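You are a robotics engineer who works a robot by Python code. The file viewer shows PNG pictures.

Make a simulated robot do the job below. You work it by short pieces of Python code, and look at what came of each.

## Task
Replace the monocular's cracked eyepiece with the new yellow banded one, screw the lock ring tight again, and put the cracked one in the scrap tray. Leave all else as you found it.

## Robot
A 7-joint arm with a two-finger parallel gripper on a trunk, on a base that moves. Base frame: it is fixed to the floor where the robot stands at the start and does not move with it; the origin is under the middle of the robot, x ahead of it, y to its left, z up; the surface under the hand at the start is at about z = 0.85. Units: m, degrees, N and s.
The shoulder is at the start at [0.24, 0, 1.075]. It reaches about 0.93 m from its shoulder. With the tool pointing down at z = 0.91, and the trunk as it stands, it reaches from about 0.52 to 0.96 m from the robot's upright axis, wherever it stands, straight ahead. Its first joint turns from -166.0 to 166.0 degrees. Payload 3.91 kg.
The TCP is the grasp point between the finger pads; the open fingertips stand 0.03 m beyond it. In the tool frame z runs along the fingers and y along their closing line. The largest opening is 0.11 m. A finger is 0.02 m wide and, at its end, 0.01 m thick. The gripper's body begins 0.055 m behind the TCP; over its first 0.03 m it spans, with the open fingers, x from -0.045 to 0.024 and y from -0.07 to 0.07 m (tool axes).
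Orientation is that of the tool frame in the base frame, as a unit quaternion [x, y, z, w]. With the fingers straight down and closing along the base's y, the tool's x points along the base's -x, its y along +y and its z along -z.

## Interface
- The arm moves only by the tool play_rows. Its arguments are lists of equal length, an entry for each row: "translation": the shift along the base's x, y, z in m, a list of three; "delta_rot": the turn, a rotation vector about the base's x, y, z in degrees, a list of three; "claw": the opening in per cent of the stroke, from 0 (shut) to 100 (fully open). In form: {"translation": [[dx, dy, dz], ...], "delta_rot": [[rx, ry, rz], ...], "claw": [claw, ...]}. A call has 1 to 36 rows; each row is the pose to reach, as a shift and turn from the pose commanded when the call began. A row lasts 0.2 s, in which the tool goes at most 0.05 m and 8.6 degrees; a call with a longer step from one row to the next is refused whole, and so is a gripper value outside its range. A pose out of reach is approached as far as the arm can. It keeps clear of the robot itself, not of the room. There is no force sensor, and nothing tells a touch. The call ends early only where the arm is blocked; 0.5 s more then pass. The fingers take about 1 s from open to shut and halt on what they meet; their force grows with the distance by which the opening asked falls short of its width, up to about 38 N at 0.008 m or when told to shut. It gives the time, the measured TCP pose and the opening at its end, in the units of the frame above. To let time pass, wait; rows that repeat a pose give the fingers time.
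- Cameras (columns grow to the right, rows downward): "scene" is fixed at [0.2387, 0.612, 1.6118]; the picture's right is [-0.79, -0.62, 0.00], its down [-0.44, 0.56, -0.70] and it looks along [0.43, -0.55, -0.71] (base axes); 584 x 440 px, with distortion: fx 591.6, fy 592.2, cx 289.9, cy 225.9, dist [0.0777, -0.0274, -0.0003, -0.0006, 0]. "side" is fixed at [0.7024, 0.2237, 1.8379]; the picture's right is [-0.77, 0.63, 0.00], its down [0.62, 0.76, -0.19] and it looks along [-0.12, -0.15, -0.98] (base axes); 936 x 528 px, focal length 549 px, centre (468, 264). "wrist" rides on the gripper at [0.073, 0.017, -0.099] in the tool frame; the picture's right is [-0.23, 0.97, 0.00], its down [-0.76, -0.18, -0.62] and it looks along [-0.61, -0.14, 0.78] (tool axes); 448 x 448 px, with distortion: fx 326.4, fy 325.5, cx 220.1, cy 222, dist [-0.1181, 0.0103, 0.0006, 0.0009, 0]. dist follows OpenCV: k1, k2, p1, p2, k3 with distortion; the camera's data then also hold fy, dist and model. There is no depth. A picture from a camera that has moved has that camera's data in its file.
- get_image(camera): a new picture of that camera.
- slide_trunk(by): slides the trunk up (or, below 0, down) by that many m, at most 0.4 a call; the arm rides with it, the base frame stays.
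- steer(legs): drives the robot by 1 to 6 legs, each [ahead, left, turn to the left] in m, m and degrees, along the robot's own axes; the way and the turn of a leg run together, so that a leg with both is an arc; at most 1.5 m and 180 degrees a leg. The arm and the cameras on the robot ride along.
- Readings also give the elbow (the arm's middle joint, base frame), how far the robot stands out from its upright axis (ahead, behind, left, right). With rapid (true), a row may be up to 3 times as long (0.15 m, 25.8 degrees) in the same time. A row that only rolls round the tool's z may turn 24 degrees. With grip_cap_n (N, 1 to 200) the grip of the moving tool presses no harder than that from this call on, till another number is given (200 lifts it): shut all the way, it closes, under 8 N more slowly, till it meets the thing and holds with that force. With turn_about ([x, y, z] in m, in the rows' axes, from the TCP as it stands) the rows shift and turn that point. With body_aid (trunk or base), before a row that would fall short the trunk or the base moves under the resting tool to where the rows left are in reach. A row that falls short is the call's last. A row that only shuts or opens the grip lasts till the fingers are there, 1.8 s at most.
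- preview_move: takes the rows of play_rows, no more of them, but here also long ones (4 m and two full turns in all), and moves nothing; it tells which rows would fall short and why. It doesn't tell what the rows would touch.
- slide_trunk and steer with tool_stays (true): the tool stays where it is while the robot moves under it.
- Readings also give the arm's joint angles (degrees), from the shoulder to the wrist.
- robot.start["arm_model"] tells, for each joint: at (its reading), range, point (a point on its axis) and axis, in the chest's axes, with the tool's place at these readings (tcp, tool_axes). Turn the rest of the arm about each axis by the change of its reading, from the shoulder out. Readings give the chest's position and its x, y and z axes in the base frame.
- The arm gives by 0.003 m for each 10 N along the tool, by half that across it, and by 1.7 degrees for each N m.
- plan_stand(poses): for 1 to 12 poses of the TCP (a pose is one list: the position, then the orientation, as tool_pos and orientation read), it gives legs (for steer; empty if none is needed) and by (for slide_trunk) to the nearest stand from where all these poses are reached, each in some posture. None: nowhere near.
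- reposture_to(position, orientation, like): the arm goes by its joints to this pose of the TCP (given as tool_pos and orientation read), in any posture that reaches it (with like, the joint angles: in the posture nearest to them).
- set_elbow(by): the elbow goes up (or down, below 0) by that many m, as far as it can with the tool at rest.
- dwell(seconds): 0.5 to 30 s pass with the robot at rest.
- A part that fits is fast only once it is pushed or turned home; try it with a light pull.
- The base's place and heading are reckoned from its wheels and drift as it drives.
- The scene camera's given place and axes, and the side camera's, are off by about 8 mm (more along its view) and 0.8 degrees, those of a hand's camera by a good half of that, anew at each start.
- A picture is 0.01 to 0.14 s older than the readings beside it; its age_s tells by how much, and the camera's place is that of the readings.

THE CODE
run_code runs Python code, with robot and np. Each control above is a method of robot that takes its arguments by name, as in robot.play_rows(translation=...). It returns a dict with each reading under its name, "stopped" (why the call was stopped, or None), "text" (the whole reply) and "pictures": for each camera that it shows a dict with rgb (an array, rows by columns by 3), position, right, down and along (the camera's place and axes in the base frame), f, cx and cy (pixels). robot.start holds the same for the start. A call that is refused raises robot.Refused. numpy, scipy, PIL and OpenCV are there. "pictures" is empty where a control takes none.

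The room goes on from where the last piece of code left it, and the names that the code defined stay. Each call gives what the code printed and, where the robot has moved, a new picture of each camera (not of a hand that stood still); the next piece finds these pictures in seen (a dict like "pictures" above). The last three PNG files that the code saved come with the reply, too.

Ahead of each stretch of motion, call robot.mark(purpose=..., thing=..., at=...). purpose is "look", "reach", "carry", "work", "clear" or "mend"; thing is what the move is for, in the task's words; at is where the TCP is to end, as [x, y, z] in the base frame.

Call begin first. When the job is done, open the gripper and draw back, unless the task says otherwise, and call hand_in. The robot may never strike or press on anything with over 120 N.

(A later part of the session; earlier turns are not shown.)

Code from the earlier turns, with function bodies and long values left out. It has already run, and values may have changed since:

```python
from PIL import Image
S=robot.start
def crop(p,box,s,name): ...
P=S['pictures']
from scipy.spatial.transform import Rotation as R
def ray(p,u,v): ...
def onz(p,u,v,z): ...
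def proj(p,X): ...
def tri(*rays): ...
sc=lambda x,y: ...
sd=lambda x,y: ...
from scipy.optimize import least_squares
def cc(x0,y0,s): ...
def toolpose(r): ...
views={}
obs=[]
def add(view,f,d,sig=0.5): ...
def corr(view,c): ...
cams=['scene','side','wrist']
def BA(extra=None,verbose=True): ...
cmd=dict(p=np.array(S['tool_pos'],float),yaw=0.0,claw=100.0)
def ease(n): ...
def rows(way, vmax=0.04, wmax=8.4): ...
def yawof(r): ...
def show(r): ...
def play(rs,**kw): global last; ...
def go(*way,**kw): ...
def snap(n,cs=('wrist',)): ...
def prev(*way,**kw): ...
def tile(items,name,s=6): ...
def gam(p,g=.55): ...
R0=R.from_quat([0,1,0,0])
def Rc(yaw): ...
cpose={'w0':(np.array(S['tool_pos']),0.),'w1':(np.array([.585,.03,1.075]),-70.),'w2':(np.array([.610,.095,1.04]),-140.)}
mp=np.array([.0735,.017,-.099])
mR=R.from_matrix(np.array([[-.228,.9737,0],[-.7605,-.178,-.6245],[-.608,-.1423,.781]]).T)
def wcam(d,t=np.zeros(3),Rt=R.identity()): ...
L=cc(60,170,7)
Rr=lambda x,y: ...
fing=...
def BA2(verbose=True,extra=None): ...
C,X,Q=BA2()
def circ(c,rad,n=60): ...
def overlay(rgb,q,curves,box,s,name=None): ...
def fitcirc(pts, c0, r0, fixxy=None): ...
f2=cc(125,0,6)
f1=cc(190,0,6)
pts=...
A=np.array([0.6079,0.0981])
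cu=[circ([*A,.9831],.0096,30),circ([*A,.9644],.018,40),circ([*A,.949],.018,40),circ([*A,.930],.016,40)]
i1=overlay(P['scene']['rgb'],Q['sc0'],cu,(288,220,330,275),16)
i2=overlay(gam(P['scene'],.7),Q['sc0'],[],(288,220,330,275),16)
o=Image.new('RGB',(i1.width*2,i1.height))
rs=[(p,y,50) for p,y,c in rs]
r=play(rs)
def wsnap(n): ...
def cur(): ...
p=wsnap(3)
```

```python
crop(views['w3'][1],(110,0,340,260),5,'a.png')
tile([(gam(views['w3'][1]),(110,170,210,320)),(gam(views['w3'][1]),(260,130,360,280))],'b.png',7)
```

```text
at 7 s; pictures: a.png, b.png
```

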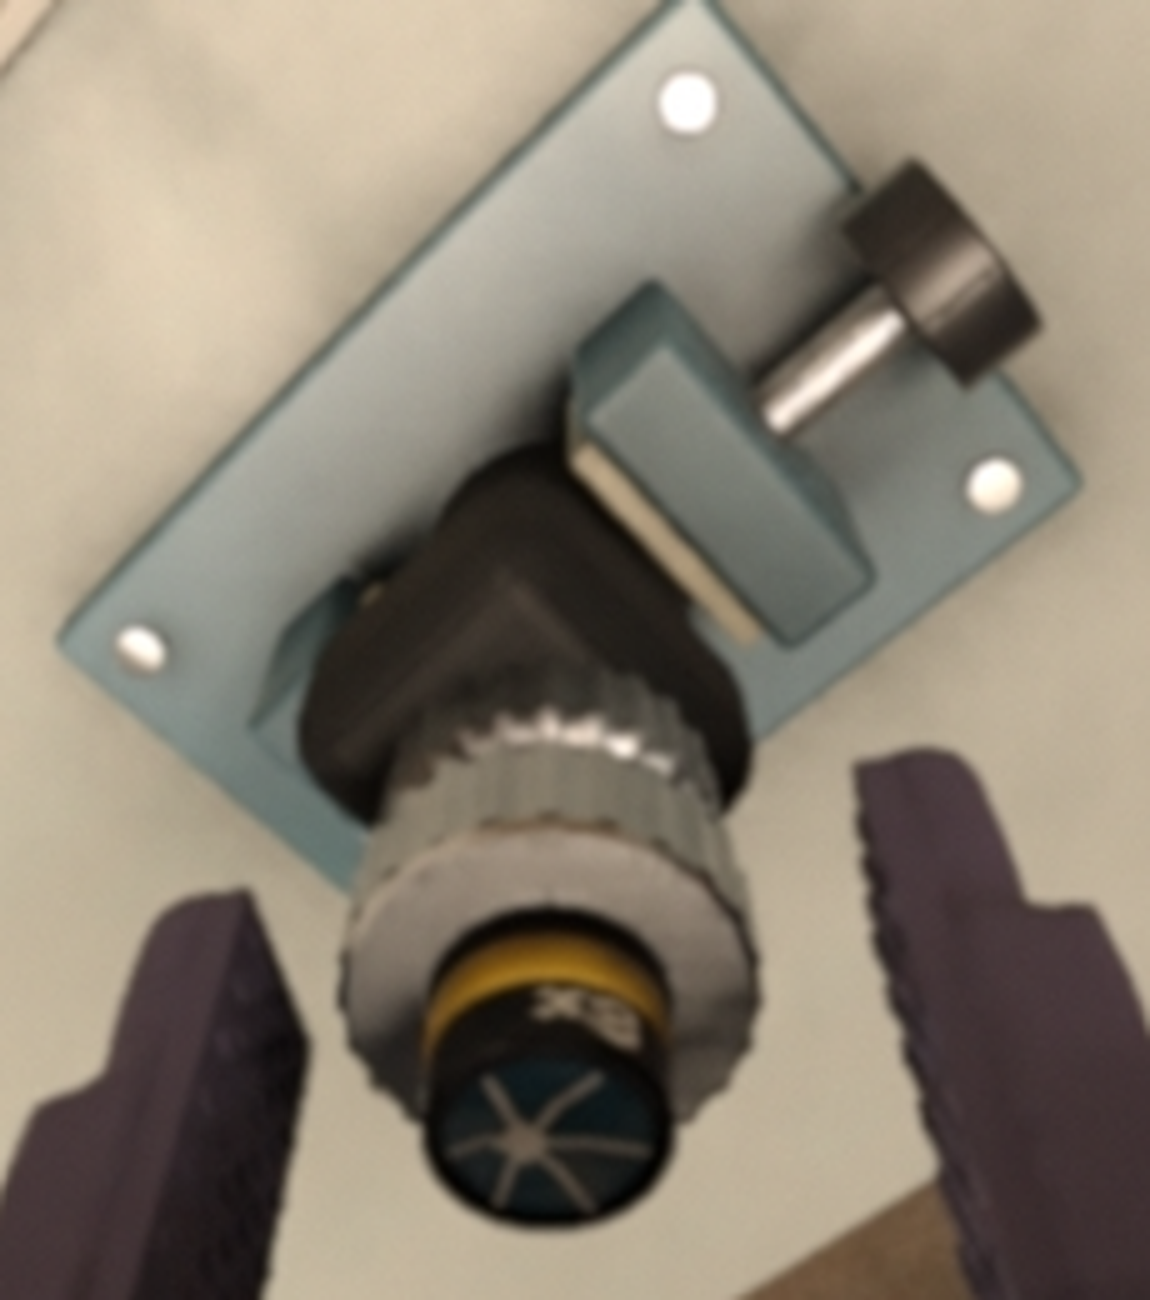

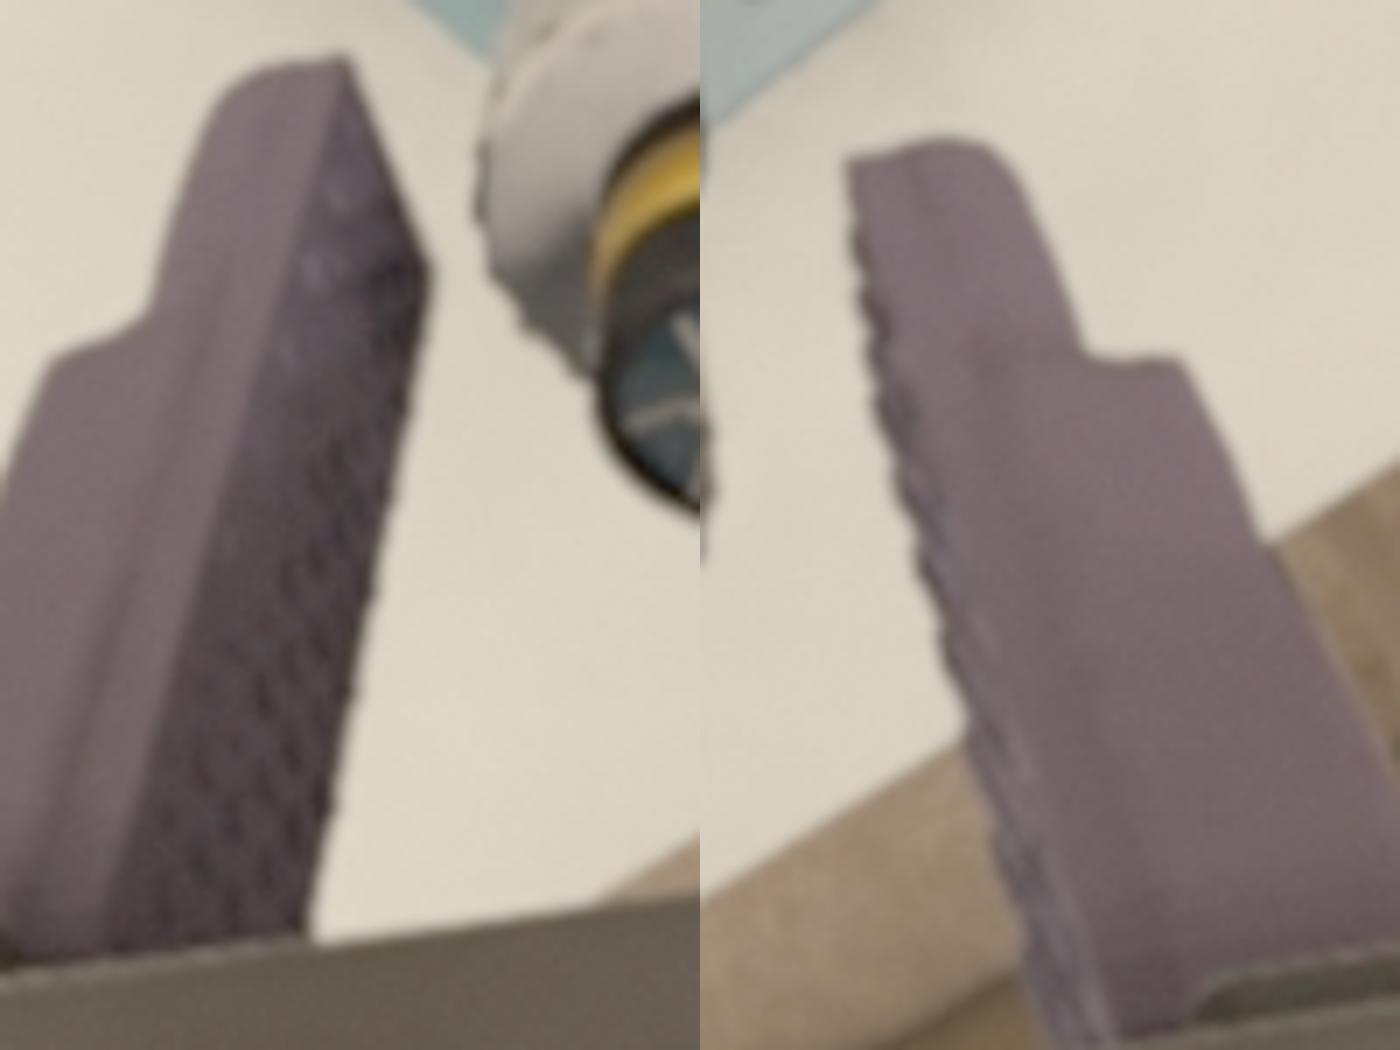

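```python
f3=cc(110,0,5)
add('w3',f3,dict(sB=(688,102),sA=(994,485),sD=(142,648),cA=(1081,483),cD=(59,642),star=(525,1141)),0.4)
C,X,Q=BA2()
ptsE=[(Q['w2'],f2(*u)) for u in [(440,935),(657,935),(548,1038),(470,1006),(625,1008)]]+[(Q['w1'],f1(*u)) for u in [(443,85),(663,80),(550,203),(630,165)]]+[(Q['w3'],f3(*u)) for u in [(422,1130),(675,1130),(550,1231),(460,1202),(640,1203)]]
print('eyepiece top',fitcirc(ptsE,[.607,.1,.98],.009))
ptsR=[(Q['w2'],f2(*u)) for u in [(550,677),(370,850),(737,850),(420,730),(680,728),(405,950),(700,950)]]+[(Q['w1'],f1(*u)) for u in [(334,80),(510,262),(704,60),(390,210),(640,205)]]+[(Q['w3'],f3(*u)) for u in [(550,826),(347,990),(753,990),(410,870),(690,872)]]
print('ring top',fitcirc(ptsR,[.607,.1,.965],.017))
# ring in the tool frame from this picture alone
qt=cur(); print('only w3',fitcirc([(qt,f3(*u)) for u in [(550,826),(347,990),(753,990),(410,870),(690,872)]],[.607,.1,.965],.017))
prev(*[(cmd['p']+[0,0,.002*i/9],-210+35*i,0) for i in range(1,10)])
```

```text
cost 23.79779836695075 207 finger [-0.0004  0.0006  0.0002]
scene [ 0.0007 -0.0067  0.0136] [ 0.4777 -0.1352  0.567 ] +- [0.0036 0.0048 0.0063] [0.287  0.2095 0.209 ]
side [-0.0001 -0.0008 -0.006 ] [-0.0222  0.3749 -0.5467] +- [0.0041 0.0037 0.0041] [0.2134 0.2399 0.1792]
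wrist [ 0.0045  0.0003 -0.0012] [ 0.1935 -0.1194 -0.2058] +- [0.0008 0.0004 0.0012] [0.1819 0.1313 0.0936]
w0 [-0.1021  0.0561 -0.0004] [-0.0066  0.0997  0.0875]
w1 [1.148  0.0387 0.1612] [-0.0405 -0.1804 -0.0878]
w2 [-0.1195  0.2121 -0.0561] [ 0.0224 -0.0163  0.0112]
w3 [-0.1967 -0.3392 -0.1115] [ 0.0398 -0.     -0.0032]
F1 [ 0.575  -0.5125  0.8566] [0.0017 0.0034 0.0036]
F1c [ 0.5665 -0.5015  0.8545] [0.0017 0.0033 0.0036]
F2 [ 0.6454 -0.5121  0.8566] [0.0019 0.0033 0.0036]
F2c [ 0.6533 -0.5017  0.8545] [0.0019 0.0032 0.0035]
cA [0.5673 0.0373 0.8541] [0.0006 0.0004 0.0018]
cB [0.6503 0.0378 0.8542] [0.0005 0.0005 0.0018]
cC [0.5671 0.1605 0.8542] [0.0007 0.0008 0.0018]
cD [0.65   0.1603 0.8542] [0.0006 0.0008 0.0018]
hA [ 0.7655 -0.1808  0.8589] [0.0013 0.0013 0.0025]
hB [ 0.8045 -0.1459  0.8589] [0.0016 0.0014 0.0026]
sA [0.5766 0.0466 0.8573] [0.0005 0.0004 0.0018]
sB [0.6409 0.0467 0.8573] [0.0005 0.0004 0.0018]
sC [0.5763 0.1514 0.8573] [0.0007 0.0007 0.0018]
sD [0.641  0.1511 0.8572] [0.0006 0.0007 0.0018]
seam [ 0.4701 -0.3373  0.845 ] [0.0012 0.0021 0.0032]
star [0.61   0.1001 0.9845] [0.0005 0.0004 0.0012]
top [0.6086 0.0987 0.9834] [0.0005 0.0004 0.0014]
res sc0 seam [-1.4257  0.0896]
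res w0 cA [1.3724 0.3458]
eyepiece top (array([0.6087, 0.0987, 0.9843, 0.0096]), np.float64(0.00029904089866293615))
ring top (array([0.6085, 0.0987, 0.966 , 0.0175]), np.float64(0.00036887314883585903))
only w3 (array([0.6668, 0.0441, 1.0817, 0.    ]), np.float64(4.195706204083998e-09))
every row is in reach
at 7 s; pictures: scene, wrist, side
```

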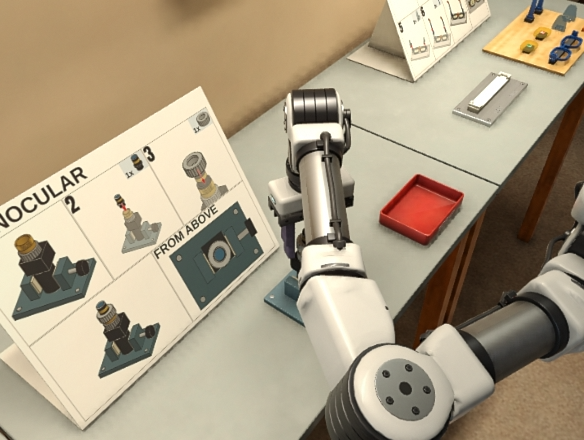

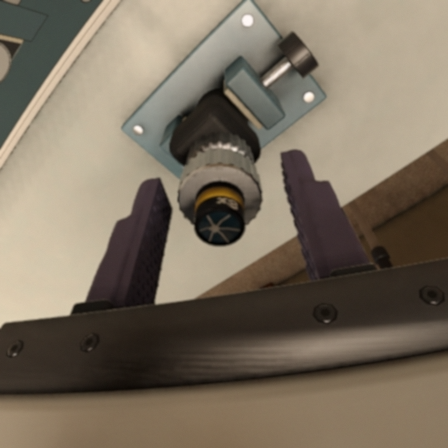

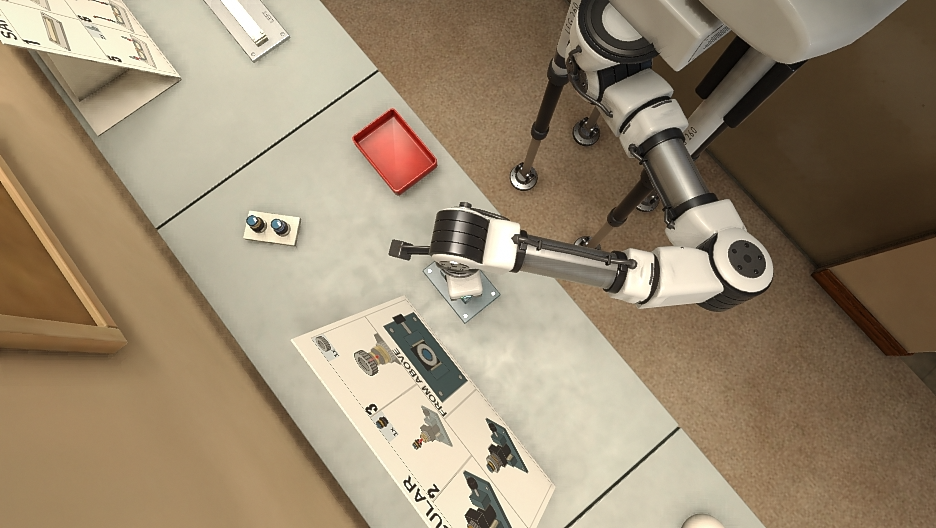

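```python
A=np.array([0.6088,0.0989]); ZG=0.9825
p0=np.array([*A,ZG])
play([(p0,-210,50),(p0,-210,0)])
p=wsnap(4)
robot.mark(purpose='work',thing='lock ring',at=[A[0],A[1],ZG+.001])
r=go(([*A,ZG+.001],-60,0)); print(r['text'])
p=wsnap(5)
tile([(views['w4'][1],(150,110,300,270)),(views['w5'][1],(150,110,300,270))],'a.png',5)
```

```text
t 8.7 pos [0.6079 0.0988 0.9821] err mm [-0.9 -0.1 -0.4] yaw -209.9/-210.0 tilt [0.06 0.22] w 0.0351 J [-77.7, 95.3, 74.5, 124.7, -103.3, -99.7, 161.1] stopped None
t 12.8 pos [0.6076 0.0985 0.9819] err mm [-1.2 -0.4 -1.6] yaw -59.8/-60.0 tilt [-0.02 -0.26] w 0.0351 J [-80.3, 106.5, 79.9, 124.5, -109.4, -88.5, 14.3] stopped None
clock: 12.8
tool_pos: [0.6076, 0.0985, 0.9819]
orientation: [0.499, 0.867, -0.002, 0.001]
width: 0.0351
joint angles: [-80.3, 106.5, 79.9, 124.5, -109.4, -88.5, 14.3]
elbow: [0.3341, 0.3325, 1.1831]
joints allow a turn about the tool's z of: [160.0, -50.0]
trunk travel left (down, up): [-0.59, 0.093]
robot x, y, heading: [0.0003, -0.0017, -0.3]
stands out: [0.669, 0.34, 0.408, 0.34]
chest position: [0.1398, -0.0009, 1.0758]
chest axes: [[1.0, -0.0001, -0.0004], [0.0001, 1.0, 0.0003], [0.0004, -0.0003, 1.0]]
at 13 s; pictures: scene, wrist, side, a.png
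```

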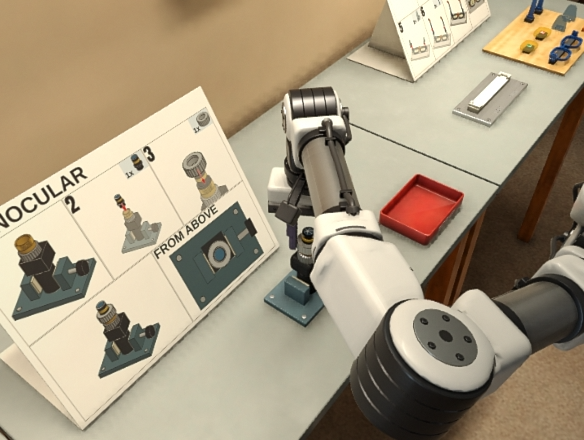

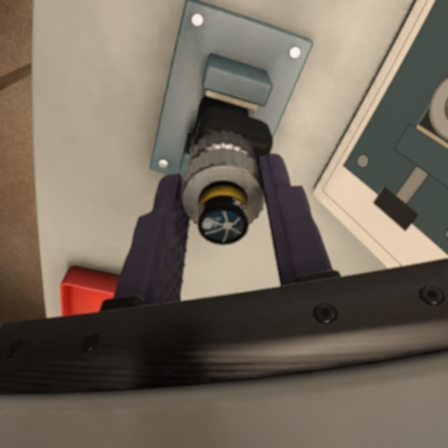

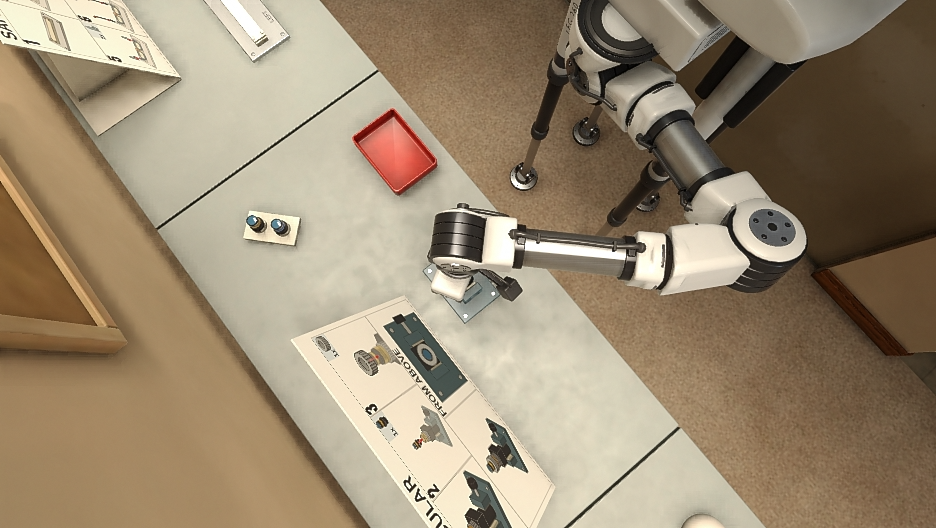

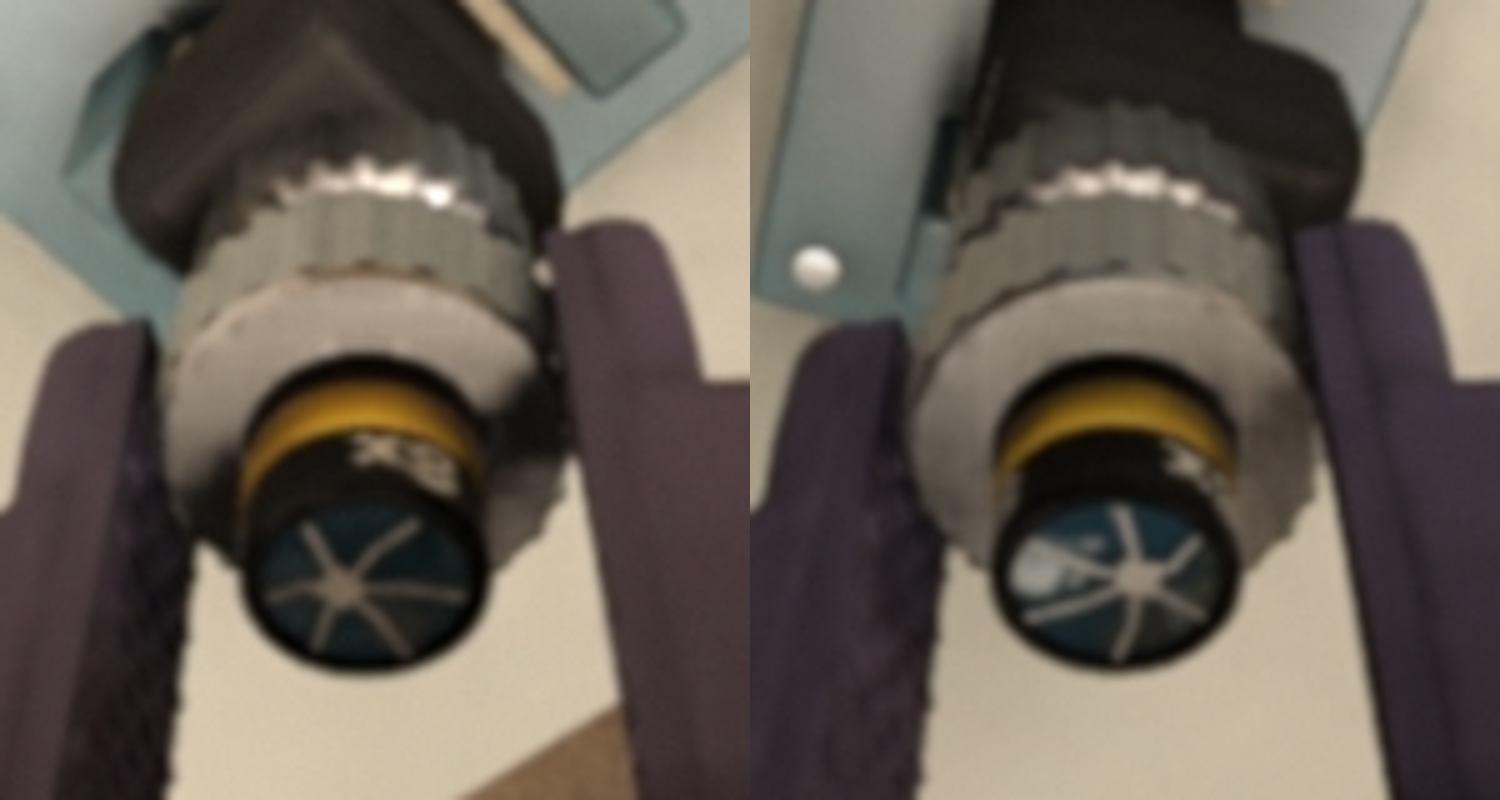

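```python
prev(([*A,ZG+.002],30,0),([*A,ZG+.0025],110,0))
r=go(([*A,ZG+.0025],110,0)); print(r['text'])
p=wsnap(6)
tile([(views['w5'][1],(150,110,300,270)),(views['w6'][1],(150,110,300,270))],'a.png',5)
```

```text
every row is in reach
t 17.3 pos [0.6091 0.0995 0.9834] err mm [ 0.3  0.6 -1.6] yaw 110.1/110.0 tilt [0.16 0.03] w 0.0351 J [-80.8, 108.5, 80.3, 124.6, -110.4, -87.1, -155.0] stopped None
clock: 17.3
tool_pos: [0.6091, 0.0995, 0.9834]
orientation: [0.82, -0.573, 0.001, -0.001]
width: 0.0351
joint angles: [-80.8, 108.5, 80.3, 124.6, -110.4, -87.1, -155.0]
elbow: [0.328, 0.3306, 1.1916]
joints allow a turn about the tool's z of: [330.0, -10.0]
trunk travel left (down, up): [-0.59, 0.093]
robot x, y, heading: [0.0003, -0.0017, -0.3]
stands out: [0.669, 0.34, 0.406, 0.34]
chest position: [0.1403, 0.0011, 1.0722]
chest axes: [[1.0, 0.0001, -0.0003], [-0.0001, 1.0, -0.0001], [0.0003, 0.0001, 1.0]]
at 17 s; pictures: scene, wrist, side, a.png
```

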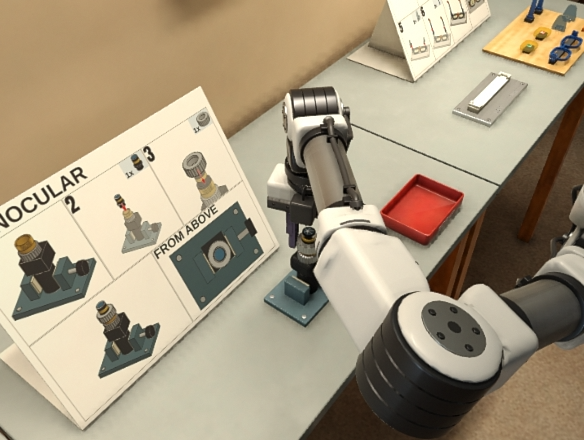

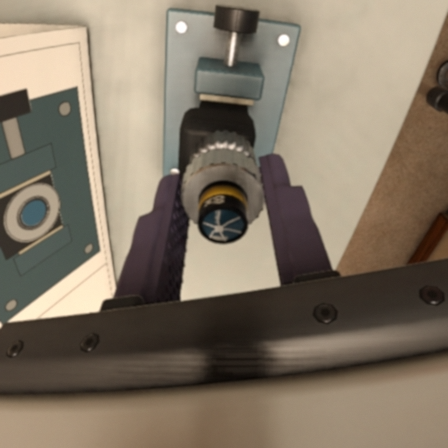

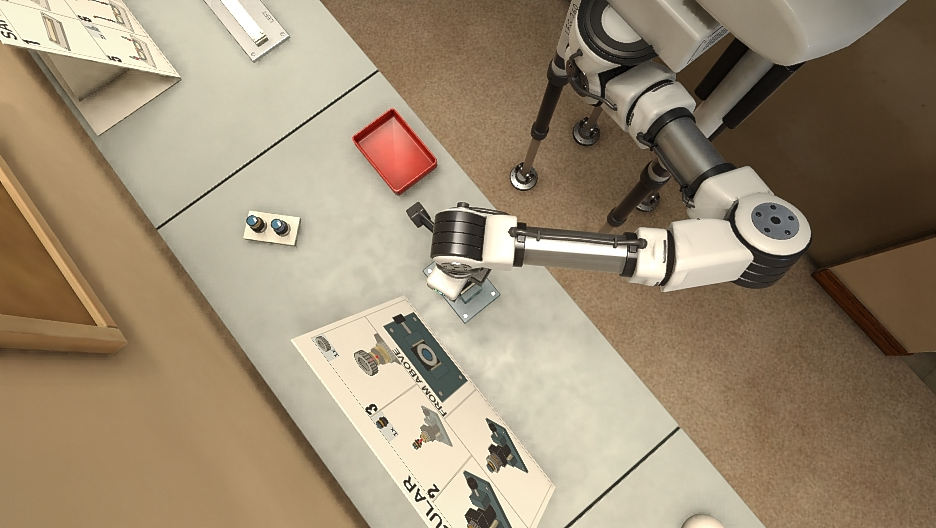

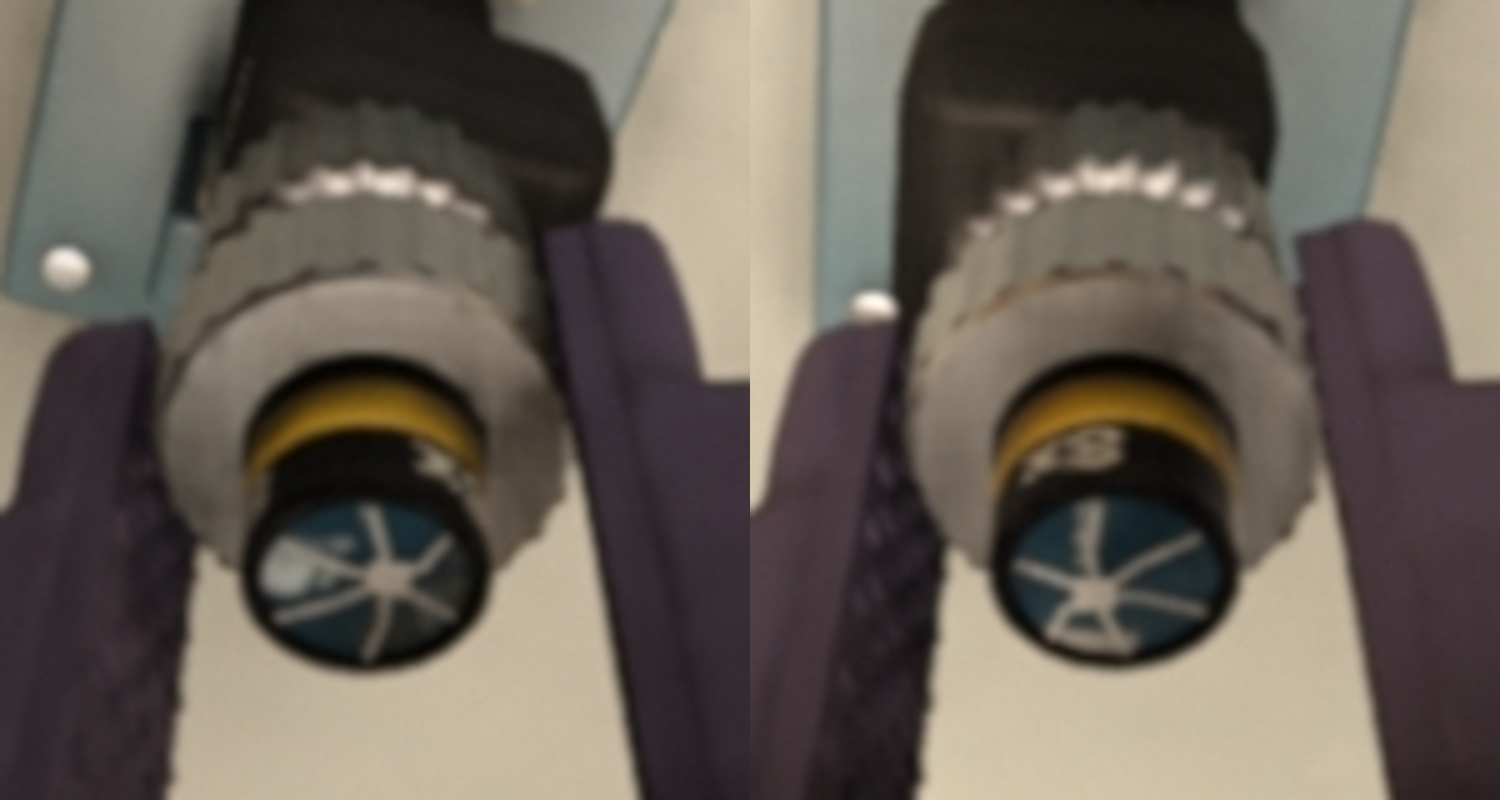

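```python
from scipy.ndimage import map_coordinates
def edge(rgb,p0,p1,n=80):
    # subpixel place of the half level between both ends of a segment
    g=rgb.astype(float).mean(2); t=np.linspace(0,1,n); pts=np.outer(1-t,p0)+np.outer(t,p1)
    v=map_coordinates(g,[pts[:,1],pts[:,0]],order=3); gr=np.abs(np.gradient(v)); i=gr.argmax()
    w=gr*(np.abs(np.arange(n)-i)*np.linalg.norm(np.subtract(p1,p0))/n<1.8); w=w**2
    return (pts*w[:,None]).sum(0)/w.sum()
qT=lambda: wcam(C['wrist'],np.zeros(3),R0)   # camera with TCP at the origin, yaw 0
def eyetop(rgb,c0=(222.5,223),angs=np.linspace(35,145,23),r0=18,r1=29,rad=.0096,fix=None):
    pts=[edge(rgb,np.array(c0)+r0*np.array([np.cos(a),.88*np.sin(a)]),np.array(c0)+r1*np.array([np.cos(a),.88*np.sin(a)])) for a in np.radians(angs)]
    q=qT()
    def res(x): return [np.linalg.norm(onz(q,*uv,x[2])[:2]-[fix if fix is not None else x[0],x[1]])-rad for uv in pts]+[1e-6*x[0]]
    s=least_squares(res,[0,0,0.],x_scale=.001); return 1000*s.x,1000*np.abs(s.fun).max()
for v in ('w4','w5','w6'): print(v,eyetop(views[v][1]['rgb'],fix=0.),eyetop(views[v][1]['rgb']))
```

```text
w4 (array([ 0.    , -0.1957,  2.2177]), np.float64(0.08362037399877592)) (array([-1.6082,  0.1666,  3.9874]), np.float64(0.077622604067875))
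w5 (array([ 0.    , -0.1673,  1.8732]), np.float64(0.0867817613619086)) (array([-0.8203,  0.0174,  2.7797]), np.float64(0.07233348666333198))
w6 (array([ 0.    , -0.1982,  1.3693]), np.float64(0.07438101613541949)) (array([ 0.2398, -0.2522,  1.1028]), np.float64(0.07045280670949297))
at 17 s; pictures: none, as the robot has not moved
```

```python
def roll(y0,y1,p,c,step=22):
    n=int(np.ceil(abs(y1-y0)/step))+1
    return [(np.array(p,float),y0+s*(y1-y0),c) for s in ease(n)]
zr=ZG+.0009
pa=np.array([*A,zr])
robot.mark(purpose='work',thing='lock ring',at=[A[0],A[1],zr+.002])
play([(pa,110,0),(pa,110,44)]+roll(110,-210,pa,44)+[(pa,-210,0)])
p=wsnap(7); print(eyetop(p['rgb'],fix=0.))
pb=pa+[0,0,.0022]
play([(pb,-204,0)]+roll(-204,-50,pb,0))
p=wsnap(8); print(eyetop(p['rgb'],fix=0.))
tile([(views['w7'][1],(150,110,300,270)),(views['w8'][1],(150,110,300,270))],'a.png',5)
```

```text
t 23.0 pos [0.6088 0.0993 0.9835] err mm [0.  0.4 0.1] yaw -210.1/-210.0 tilt [0.14 0.08] w 0.0346 J [-77.6, 95.0, 74.1, 124.6, -103.3, -100.1, 161.3] stopped None
(array([ 0.    , -0.1407,  1.2393]), np.float64(0.05596066788788635))
t 25.5 pos [0.608  0.0983 0.9838] err mm [-0.8 -0.6 -1.8] yaw -49.6/-50.0 tilt [ 0.26 -0.25] w 0.0346 J [-80.7, 108.1, 80.4, 124.6, -110.3, -87.0, 4.8] stopped None
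(array([ 0.    , -0.1059,  0.9358]), np.float64(0.14186756647912963))
at 25 s; pictures: scene, wrist, side, a.png
```

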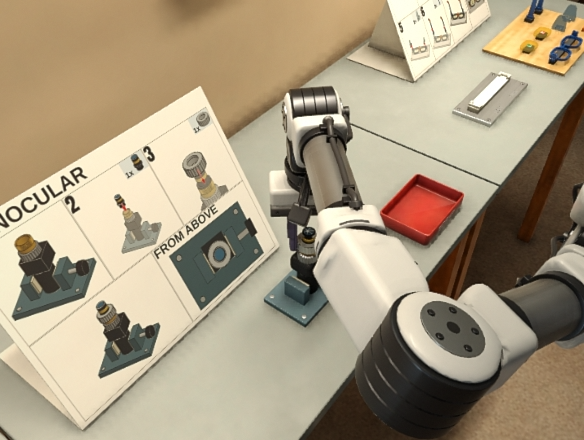

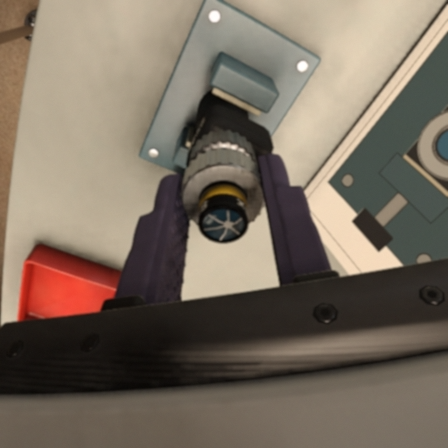

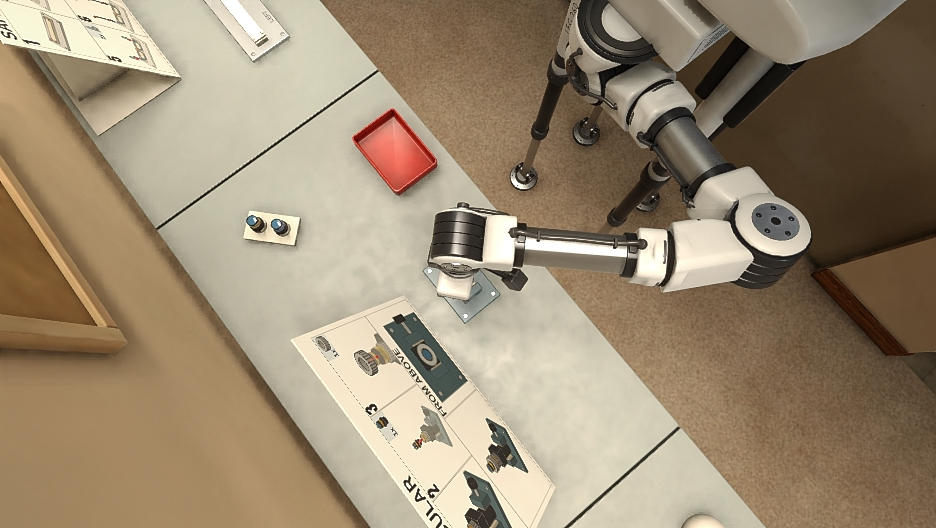

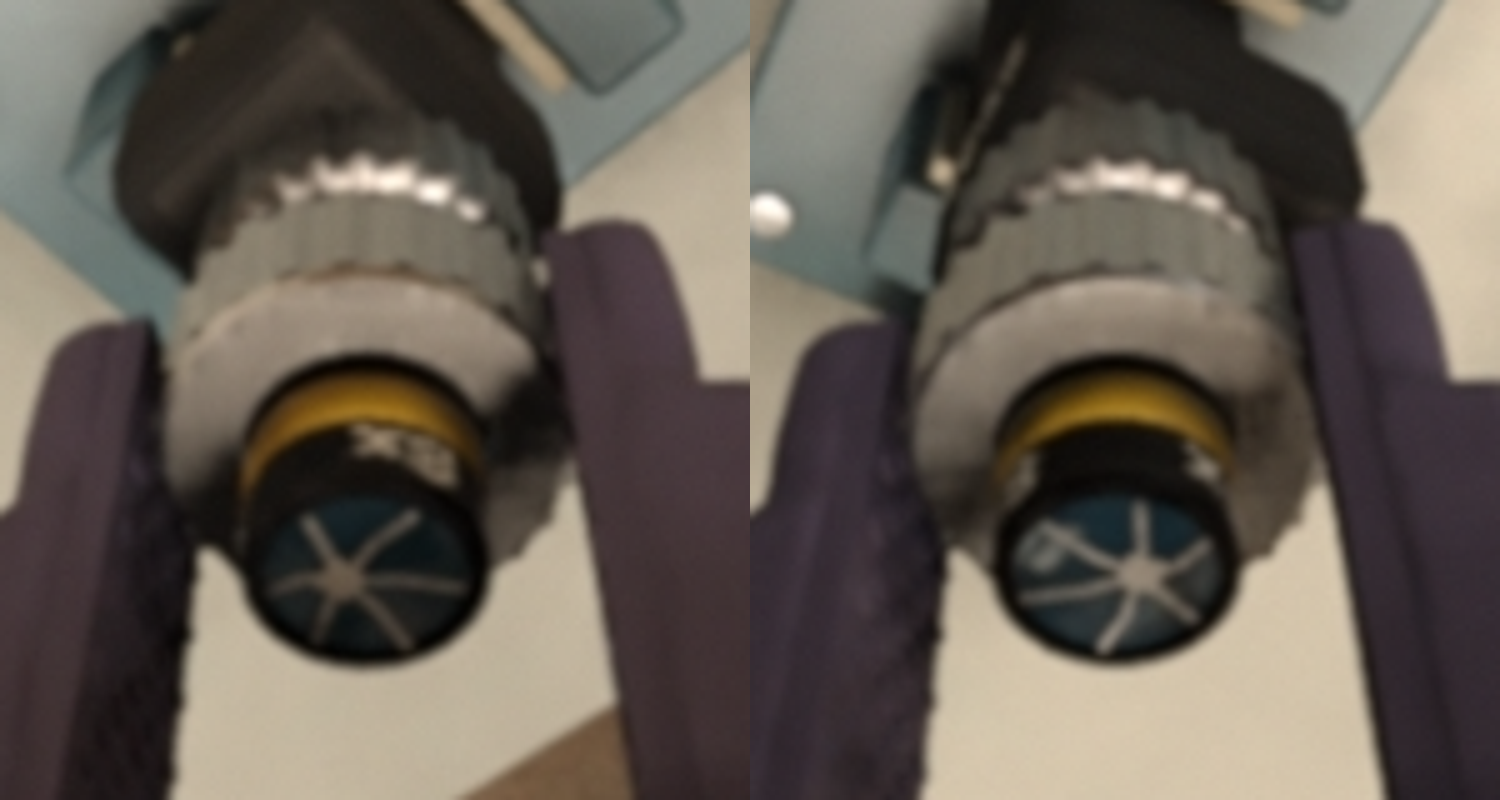

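```python
pb=pa+[0,0,.0026]
play([(pb,-44,0)]+roll(-44,110,pb,0))
p=wsnap(9); print(eyetop(p['rgb'],c0=(222.5,220),fix=0.))
tile([(views['w8'][1],(150,110,300,270)),(views['w9'][1],(150,110,300,270))],'a.png',5)
```

```text
t 27.6 pos [0.6079 0.0985 0.9843] err mm [-0.9 -0.4 -1.7] yaw 110.2/110.0 tilt [-0.09  0.07] w 0.0342 J [-80.5, 108.5, 80.5, 124.3, -110.6, -87.3, -155.1] stopped None
(array([0.    , 0.0502, 1.2429]), np.float64(0.06586629040409263))
at 28 s; pictures: scene, wrist, side, a.png
```

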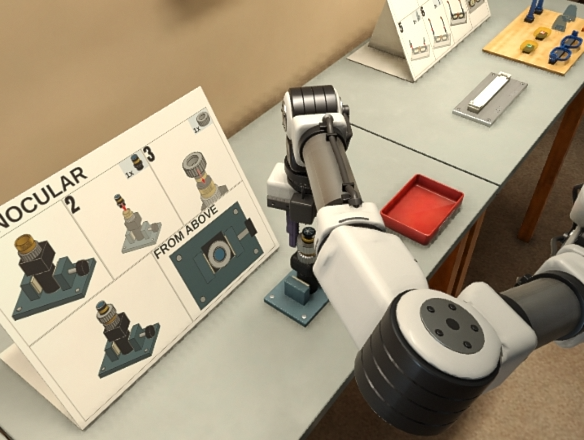

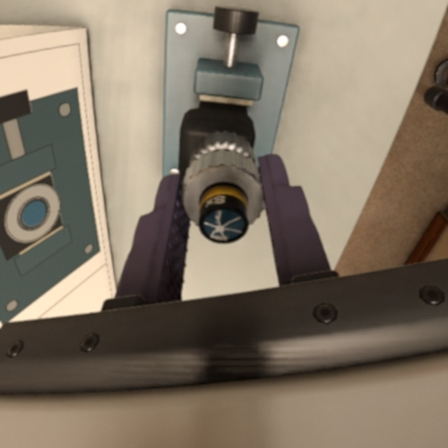

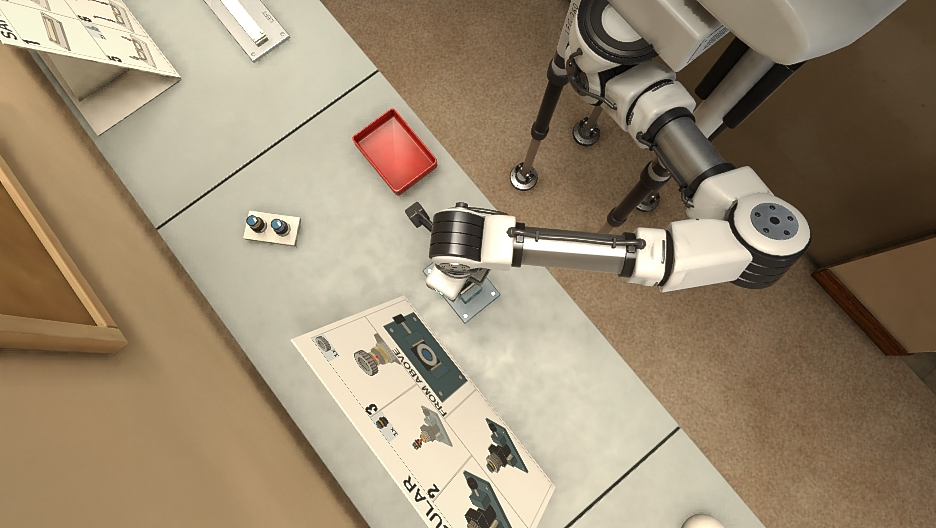

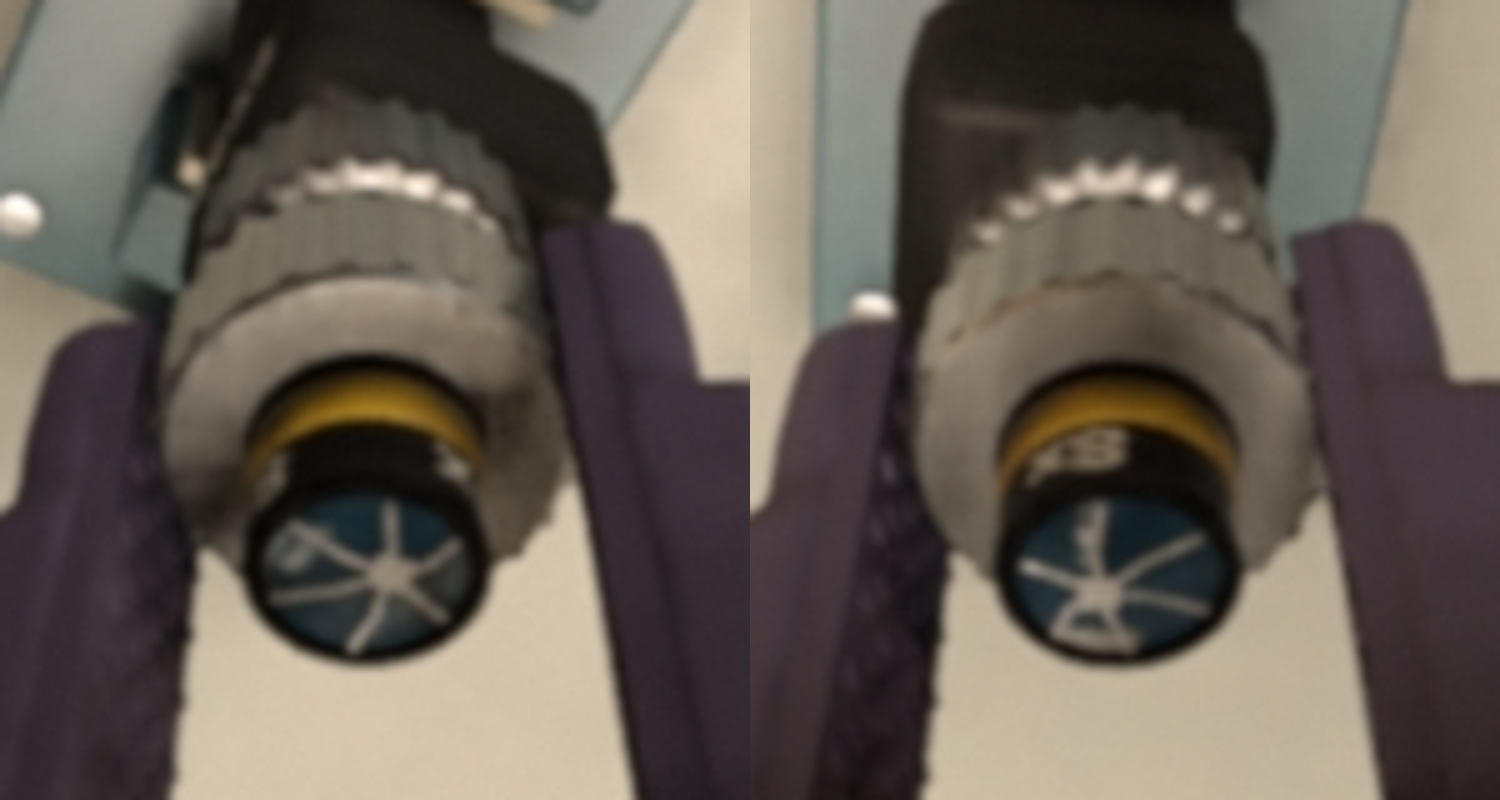

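```python
zr=ZG+.0018
pa=np.array([*A,zr])
robot.mark(purpose='work',thing='lock ring',at=[A[0],A[1],zr+.002])
play([(pa,110,0),(pa,110,44)]+roll(110,-190,pa,44)+[(pa,-190,0)])
p=wsnap(10); print(eyetop(p['rgb'],c0=(222.5,220),fix=0.))
pb=pa+[0,0,.0022]
play([(pb,-184,0)]+roll(-184,-80,pb,0,18))
p=wsnap(11); print(eyetop(p['rgb'],c0=(222.5,219),fix=0.))
tile([(views['w10'][1],(150,110,300,270)),(views['w11'][1],(150,110,300,270))],'a.png',5)
```

```text
t 32.5 pos [0.6071 0.0986 0.9851] err mm [-1.7 -0.3  0.8] yaw -190.2/-190.0 tilt [0. 0.] w 0.0345 J [-78.2, 97.1, 74.8, 124.6, -104.6, -98.4, 141.7] stopped None
(array([ 0.    , -0.3286, -1.017 ]), np.float64(0.10425432861967295))
t 34.5 pos [0.6076 0.0976 0.9859] err mm [-1.2 -1.3 -0.6] yaw -79.9/-80.0 tilt [ 0.04 -0.48] w 0.0341 J [-80.6, 107.5, 79.8, 124.4, -110.4, -87.8, 34.9] stopped None
(array([ 0.    , -0.3105, -1.1377]), np.float64(0.11860518239146904))
at 34 s; pictures: scene, wrist, side, a.png
```

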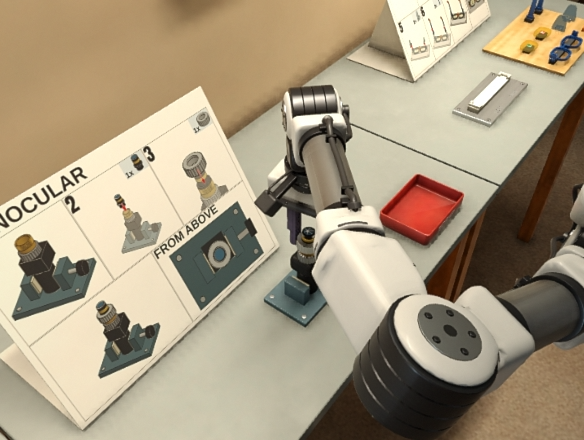

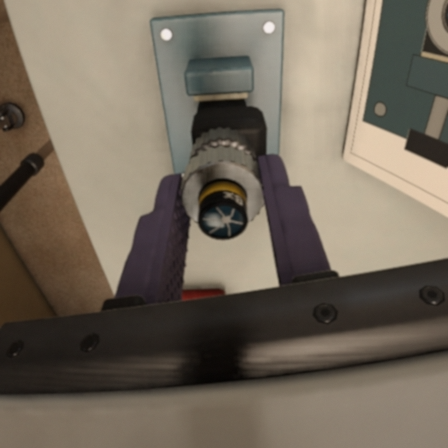

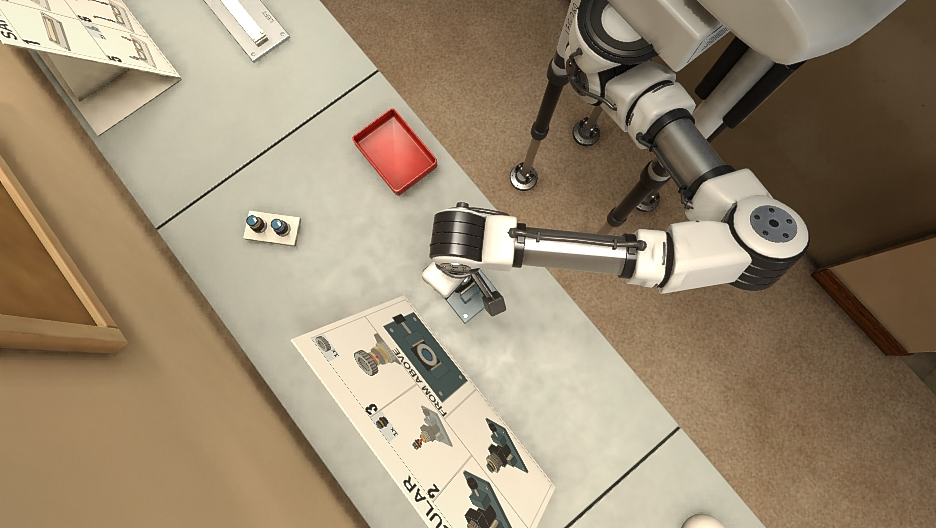

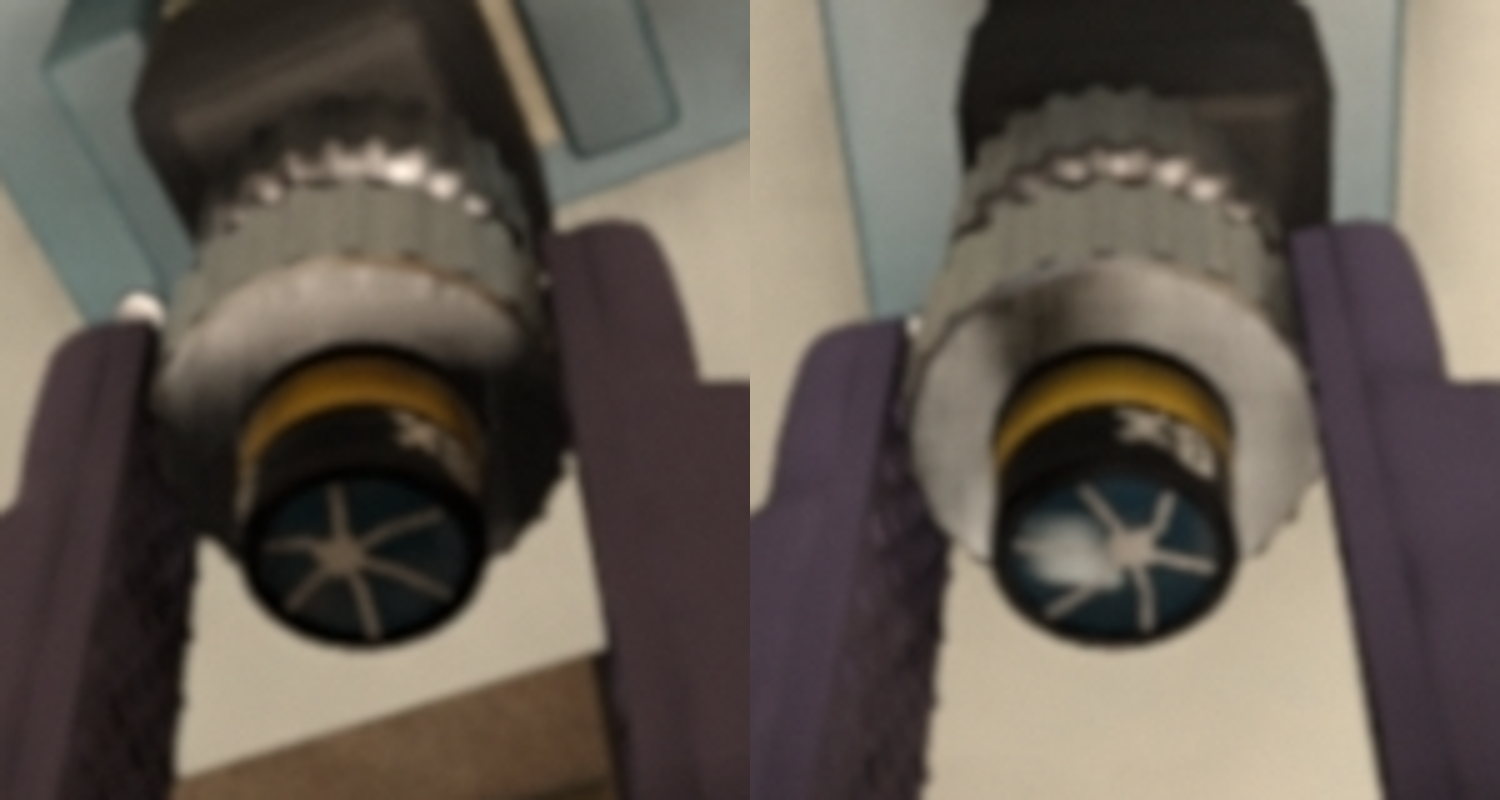

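```python
def blob(rgb,uv,rad=7):
    g=rgb.astype(float).min(2); u,v=uv
    for it in range(4):
        x0,y0=int(round(u))-rad,int(round(v))-rad
        if x0<0 or y0<0 or x0+2*rad>=448: return None
        w=g[y0:y0+2*rad+1,x0:x0+2*rad+1]; yy,xx=np.mgrid[y0:y0+2*rad+1,x0:x0+2*rad+1]
        bg=np.median(np.r_[w[0],w[-1],w[:,0],w[:,-1]]); hi=w.max()
        if hi-bg<50 or bg<60: return None
        m=np.clip((w-(bg+.35*(hi-bg)))/(.3*(hi-bg)),0,1)
        u,v=(m*xx).sum()/m.sum(),(m*yy).sum()/m.sum()
    if np.hypot(u-uv[0],v-uv[1])>5 or m[0].sum()+m[-1].sum()+m[:,0].sum()+m[:,-1].sum()>0.5: return None
    return np.array([u,v])
def arcpts(rgb,q,c,rad,yaw,angs,dr=.0017):
    out=[]
    for a in np.radians(np.array(angs)+yaw):
        d=np.array([np.cos(a),np.sin(a),0]); a0,a1=proj(q,np.array([c+(rad-dr)*d,c+(rad+dr)*d])); out.append(edge(rgb,a0,a1))
    return out
ET=np.array([0.6087,0.0987,0.9845])
def handfit(v,ring=True,ez=ET):
    rgb=views[v][1]['rgb']; p0,yaw=cpose[v]
    mk=lambda x: wcam(C['wrist'],p0+x[:3],R.from_rotvec(x[3:6])*Rc(yaw))
    q=mk(np.zeros(6)); B=[]
    for n in ('sA','sB','sC','sD'):
        b=blob(rgb,proj(q,X[n])[0])
        if b is not None: B.append((X[n],b))
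    x=np.zeros(6)
    for it in range(2):
        E=arcpts(rgb,mk(x),ez,.0096,yaw,np.linspace(-58,58,21),.002)
        def res(x):
            q=mk(x); r=[]
            for Xn,b in B: r+=list((proj(q,Xn)[0]-b)/.3)
            r+=[(np.linalg.norm(onz(q,*uv,ez[2])[:2]-ez[:2])-.0096)/.0002 for uv in E]
            return np.r_[r,x[3:]/np.radians(.25),x[:3]/.003]
        x=least_squares(res,x,x_scale=.001).x
    out='%s n=%d hand'%(v,len(B))+str(p0+x[:3])+' dev mm'+str((1000*x[:3]).round(2))+' rot'+str(np.degrees(x[3:]).round(2))
    if ring:
        q=mk(x); H=arcpts(rgb,q,np.r_[ez[:2],.967],.0104,yaw,np.linspace(140,220,15),.0012)
        s=least_squares(lambda z:[np.linalg.norm(onz(q,*uv,z[0])[:2]-ez[:2])-.0104 for uv in H],[.967],x_scale=.001,loss='soft_l1',f_scale=.0001)
        out+=' ringz %.4f'%s.x[0]
    print(out); return mk(x),p0+x[:3]
for i in range(3,12): handfit('w%d'%i)
```

```text
w3 n=3 hand[0.6078 0.0975 0.9819] dev mm[-0.06 -0.59  0.37] rot[0.18 0.08 0.1 ] ringz 0.9670
w4 n=3 hand[0.6088 0.0984 0.9825] dev mm[-0.01 -0.5   0.03] rot[0.15 0.01 0.13] ringz 0.9670
w5 n=3 hand[0.6086 0.0994 0.9833] dev mm[-0.2   0.46 -0.22] rot[-0.19 -0.09  0.1 ] ringz 0.9672
w6 n=2 hand[0.6085 0.0987 0.983 ] dev mm[-0.3  -0.16 -1.98] rot[-0.07 -0.07 -0.2 ] ringz 0.9680
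w7 n=3 hand[0.609  0.0983 0.9837] dev mm[ 0.18 -0.6   0.35] rot[ 0.12  0.01 -0.1 ] ringz 0.9678
w8 n=3 hand[0.6084 0.0994 0.9844] dev mm[-0.41  0.54 -1.24] rot[-0.17 -0.27  0.23] ringz 0.9680
w9 n=2 hand[0.6089 0.0981 0.984 ] dev mm[ 0.06 -0.84 -2.02] rot[-0.1   0.23 -0.28] ringz 0.9686
w10 n=4 hand[0.6089 0.0983 0.9858] dev mm[ 0.12 -0.61  1.48] rot[ 0.25  0.22 -0.12] ringz 0.9682
w11 n=2 hand[0.6089 0.0981 0.9849] dev mm[ 0.1  -0.8  -1.59] rot[ 0.03 -0.07 -0.41] ringz 0.9687
at 34 s; pictures: none, as the robot has not moved
```

```python
pb=pa+[0,0,.003]
play([(pb,-74,0)]+roll(-74,20,pb,0,18))
p=wsnap(12); print(eyetop(p['rgb'],c0=(222.5,218),fix=0.)); handfit('w12')
tile([(views['w11'][1],(150,110,300,270)),(views['w12'][1],(150,110,300,270))],'a.png',5)
```

```text
t 36.4 pos [0.6091 0.0988 0.986 ] err mm [ 0.3 -0.1 -1.3] yaw 20.5/20.0 tilt [ 0.13 -0.09] w 0.034 J [-80.5, 107.2, 79.5, 124.3, -109.9, -88.5, -65.6] stopped None
(array([ 0.    , -0.2832, -1.5251]), np.float64(1.5568402488677877))
w12 n=4 hand[0.6091 0.0989 0.9855] dev mm[ 0.32  0.03 -1.82] rot[ 0.16 -0.02 -0.2 ] ringz 0.9688
at 36 s; pictures: scene, wrist, side, a.png
```

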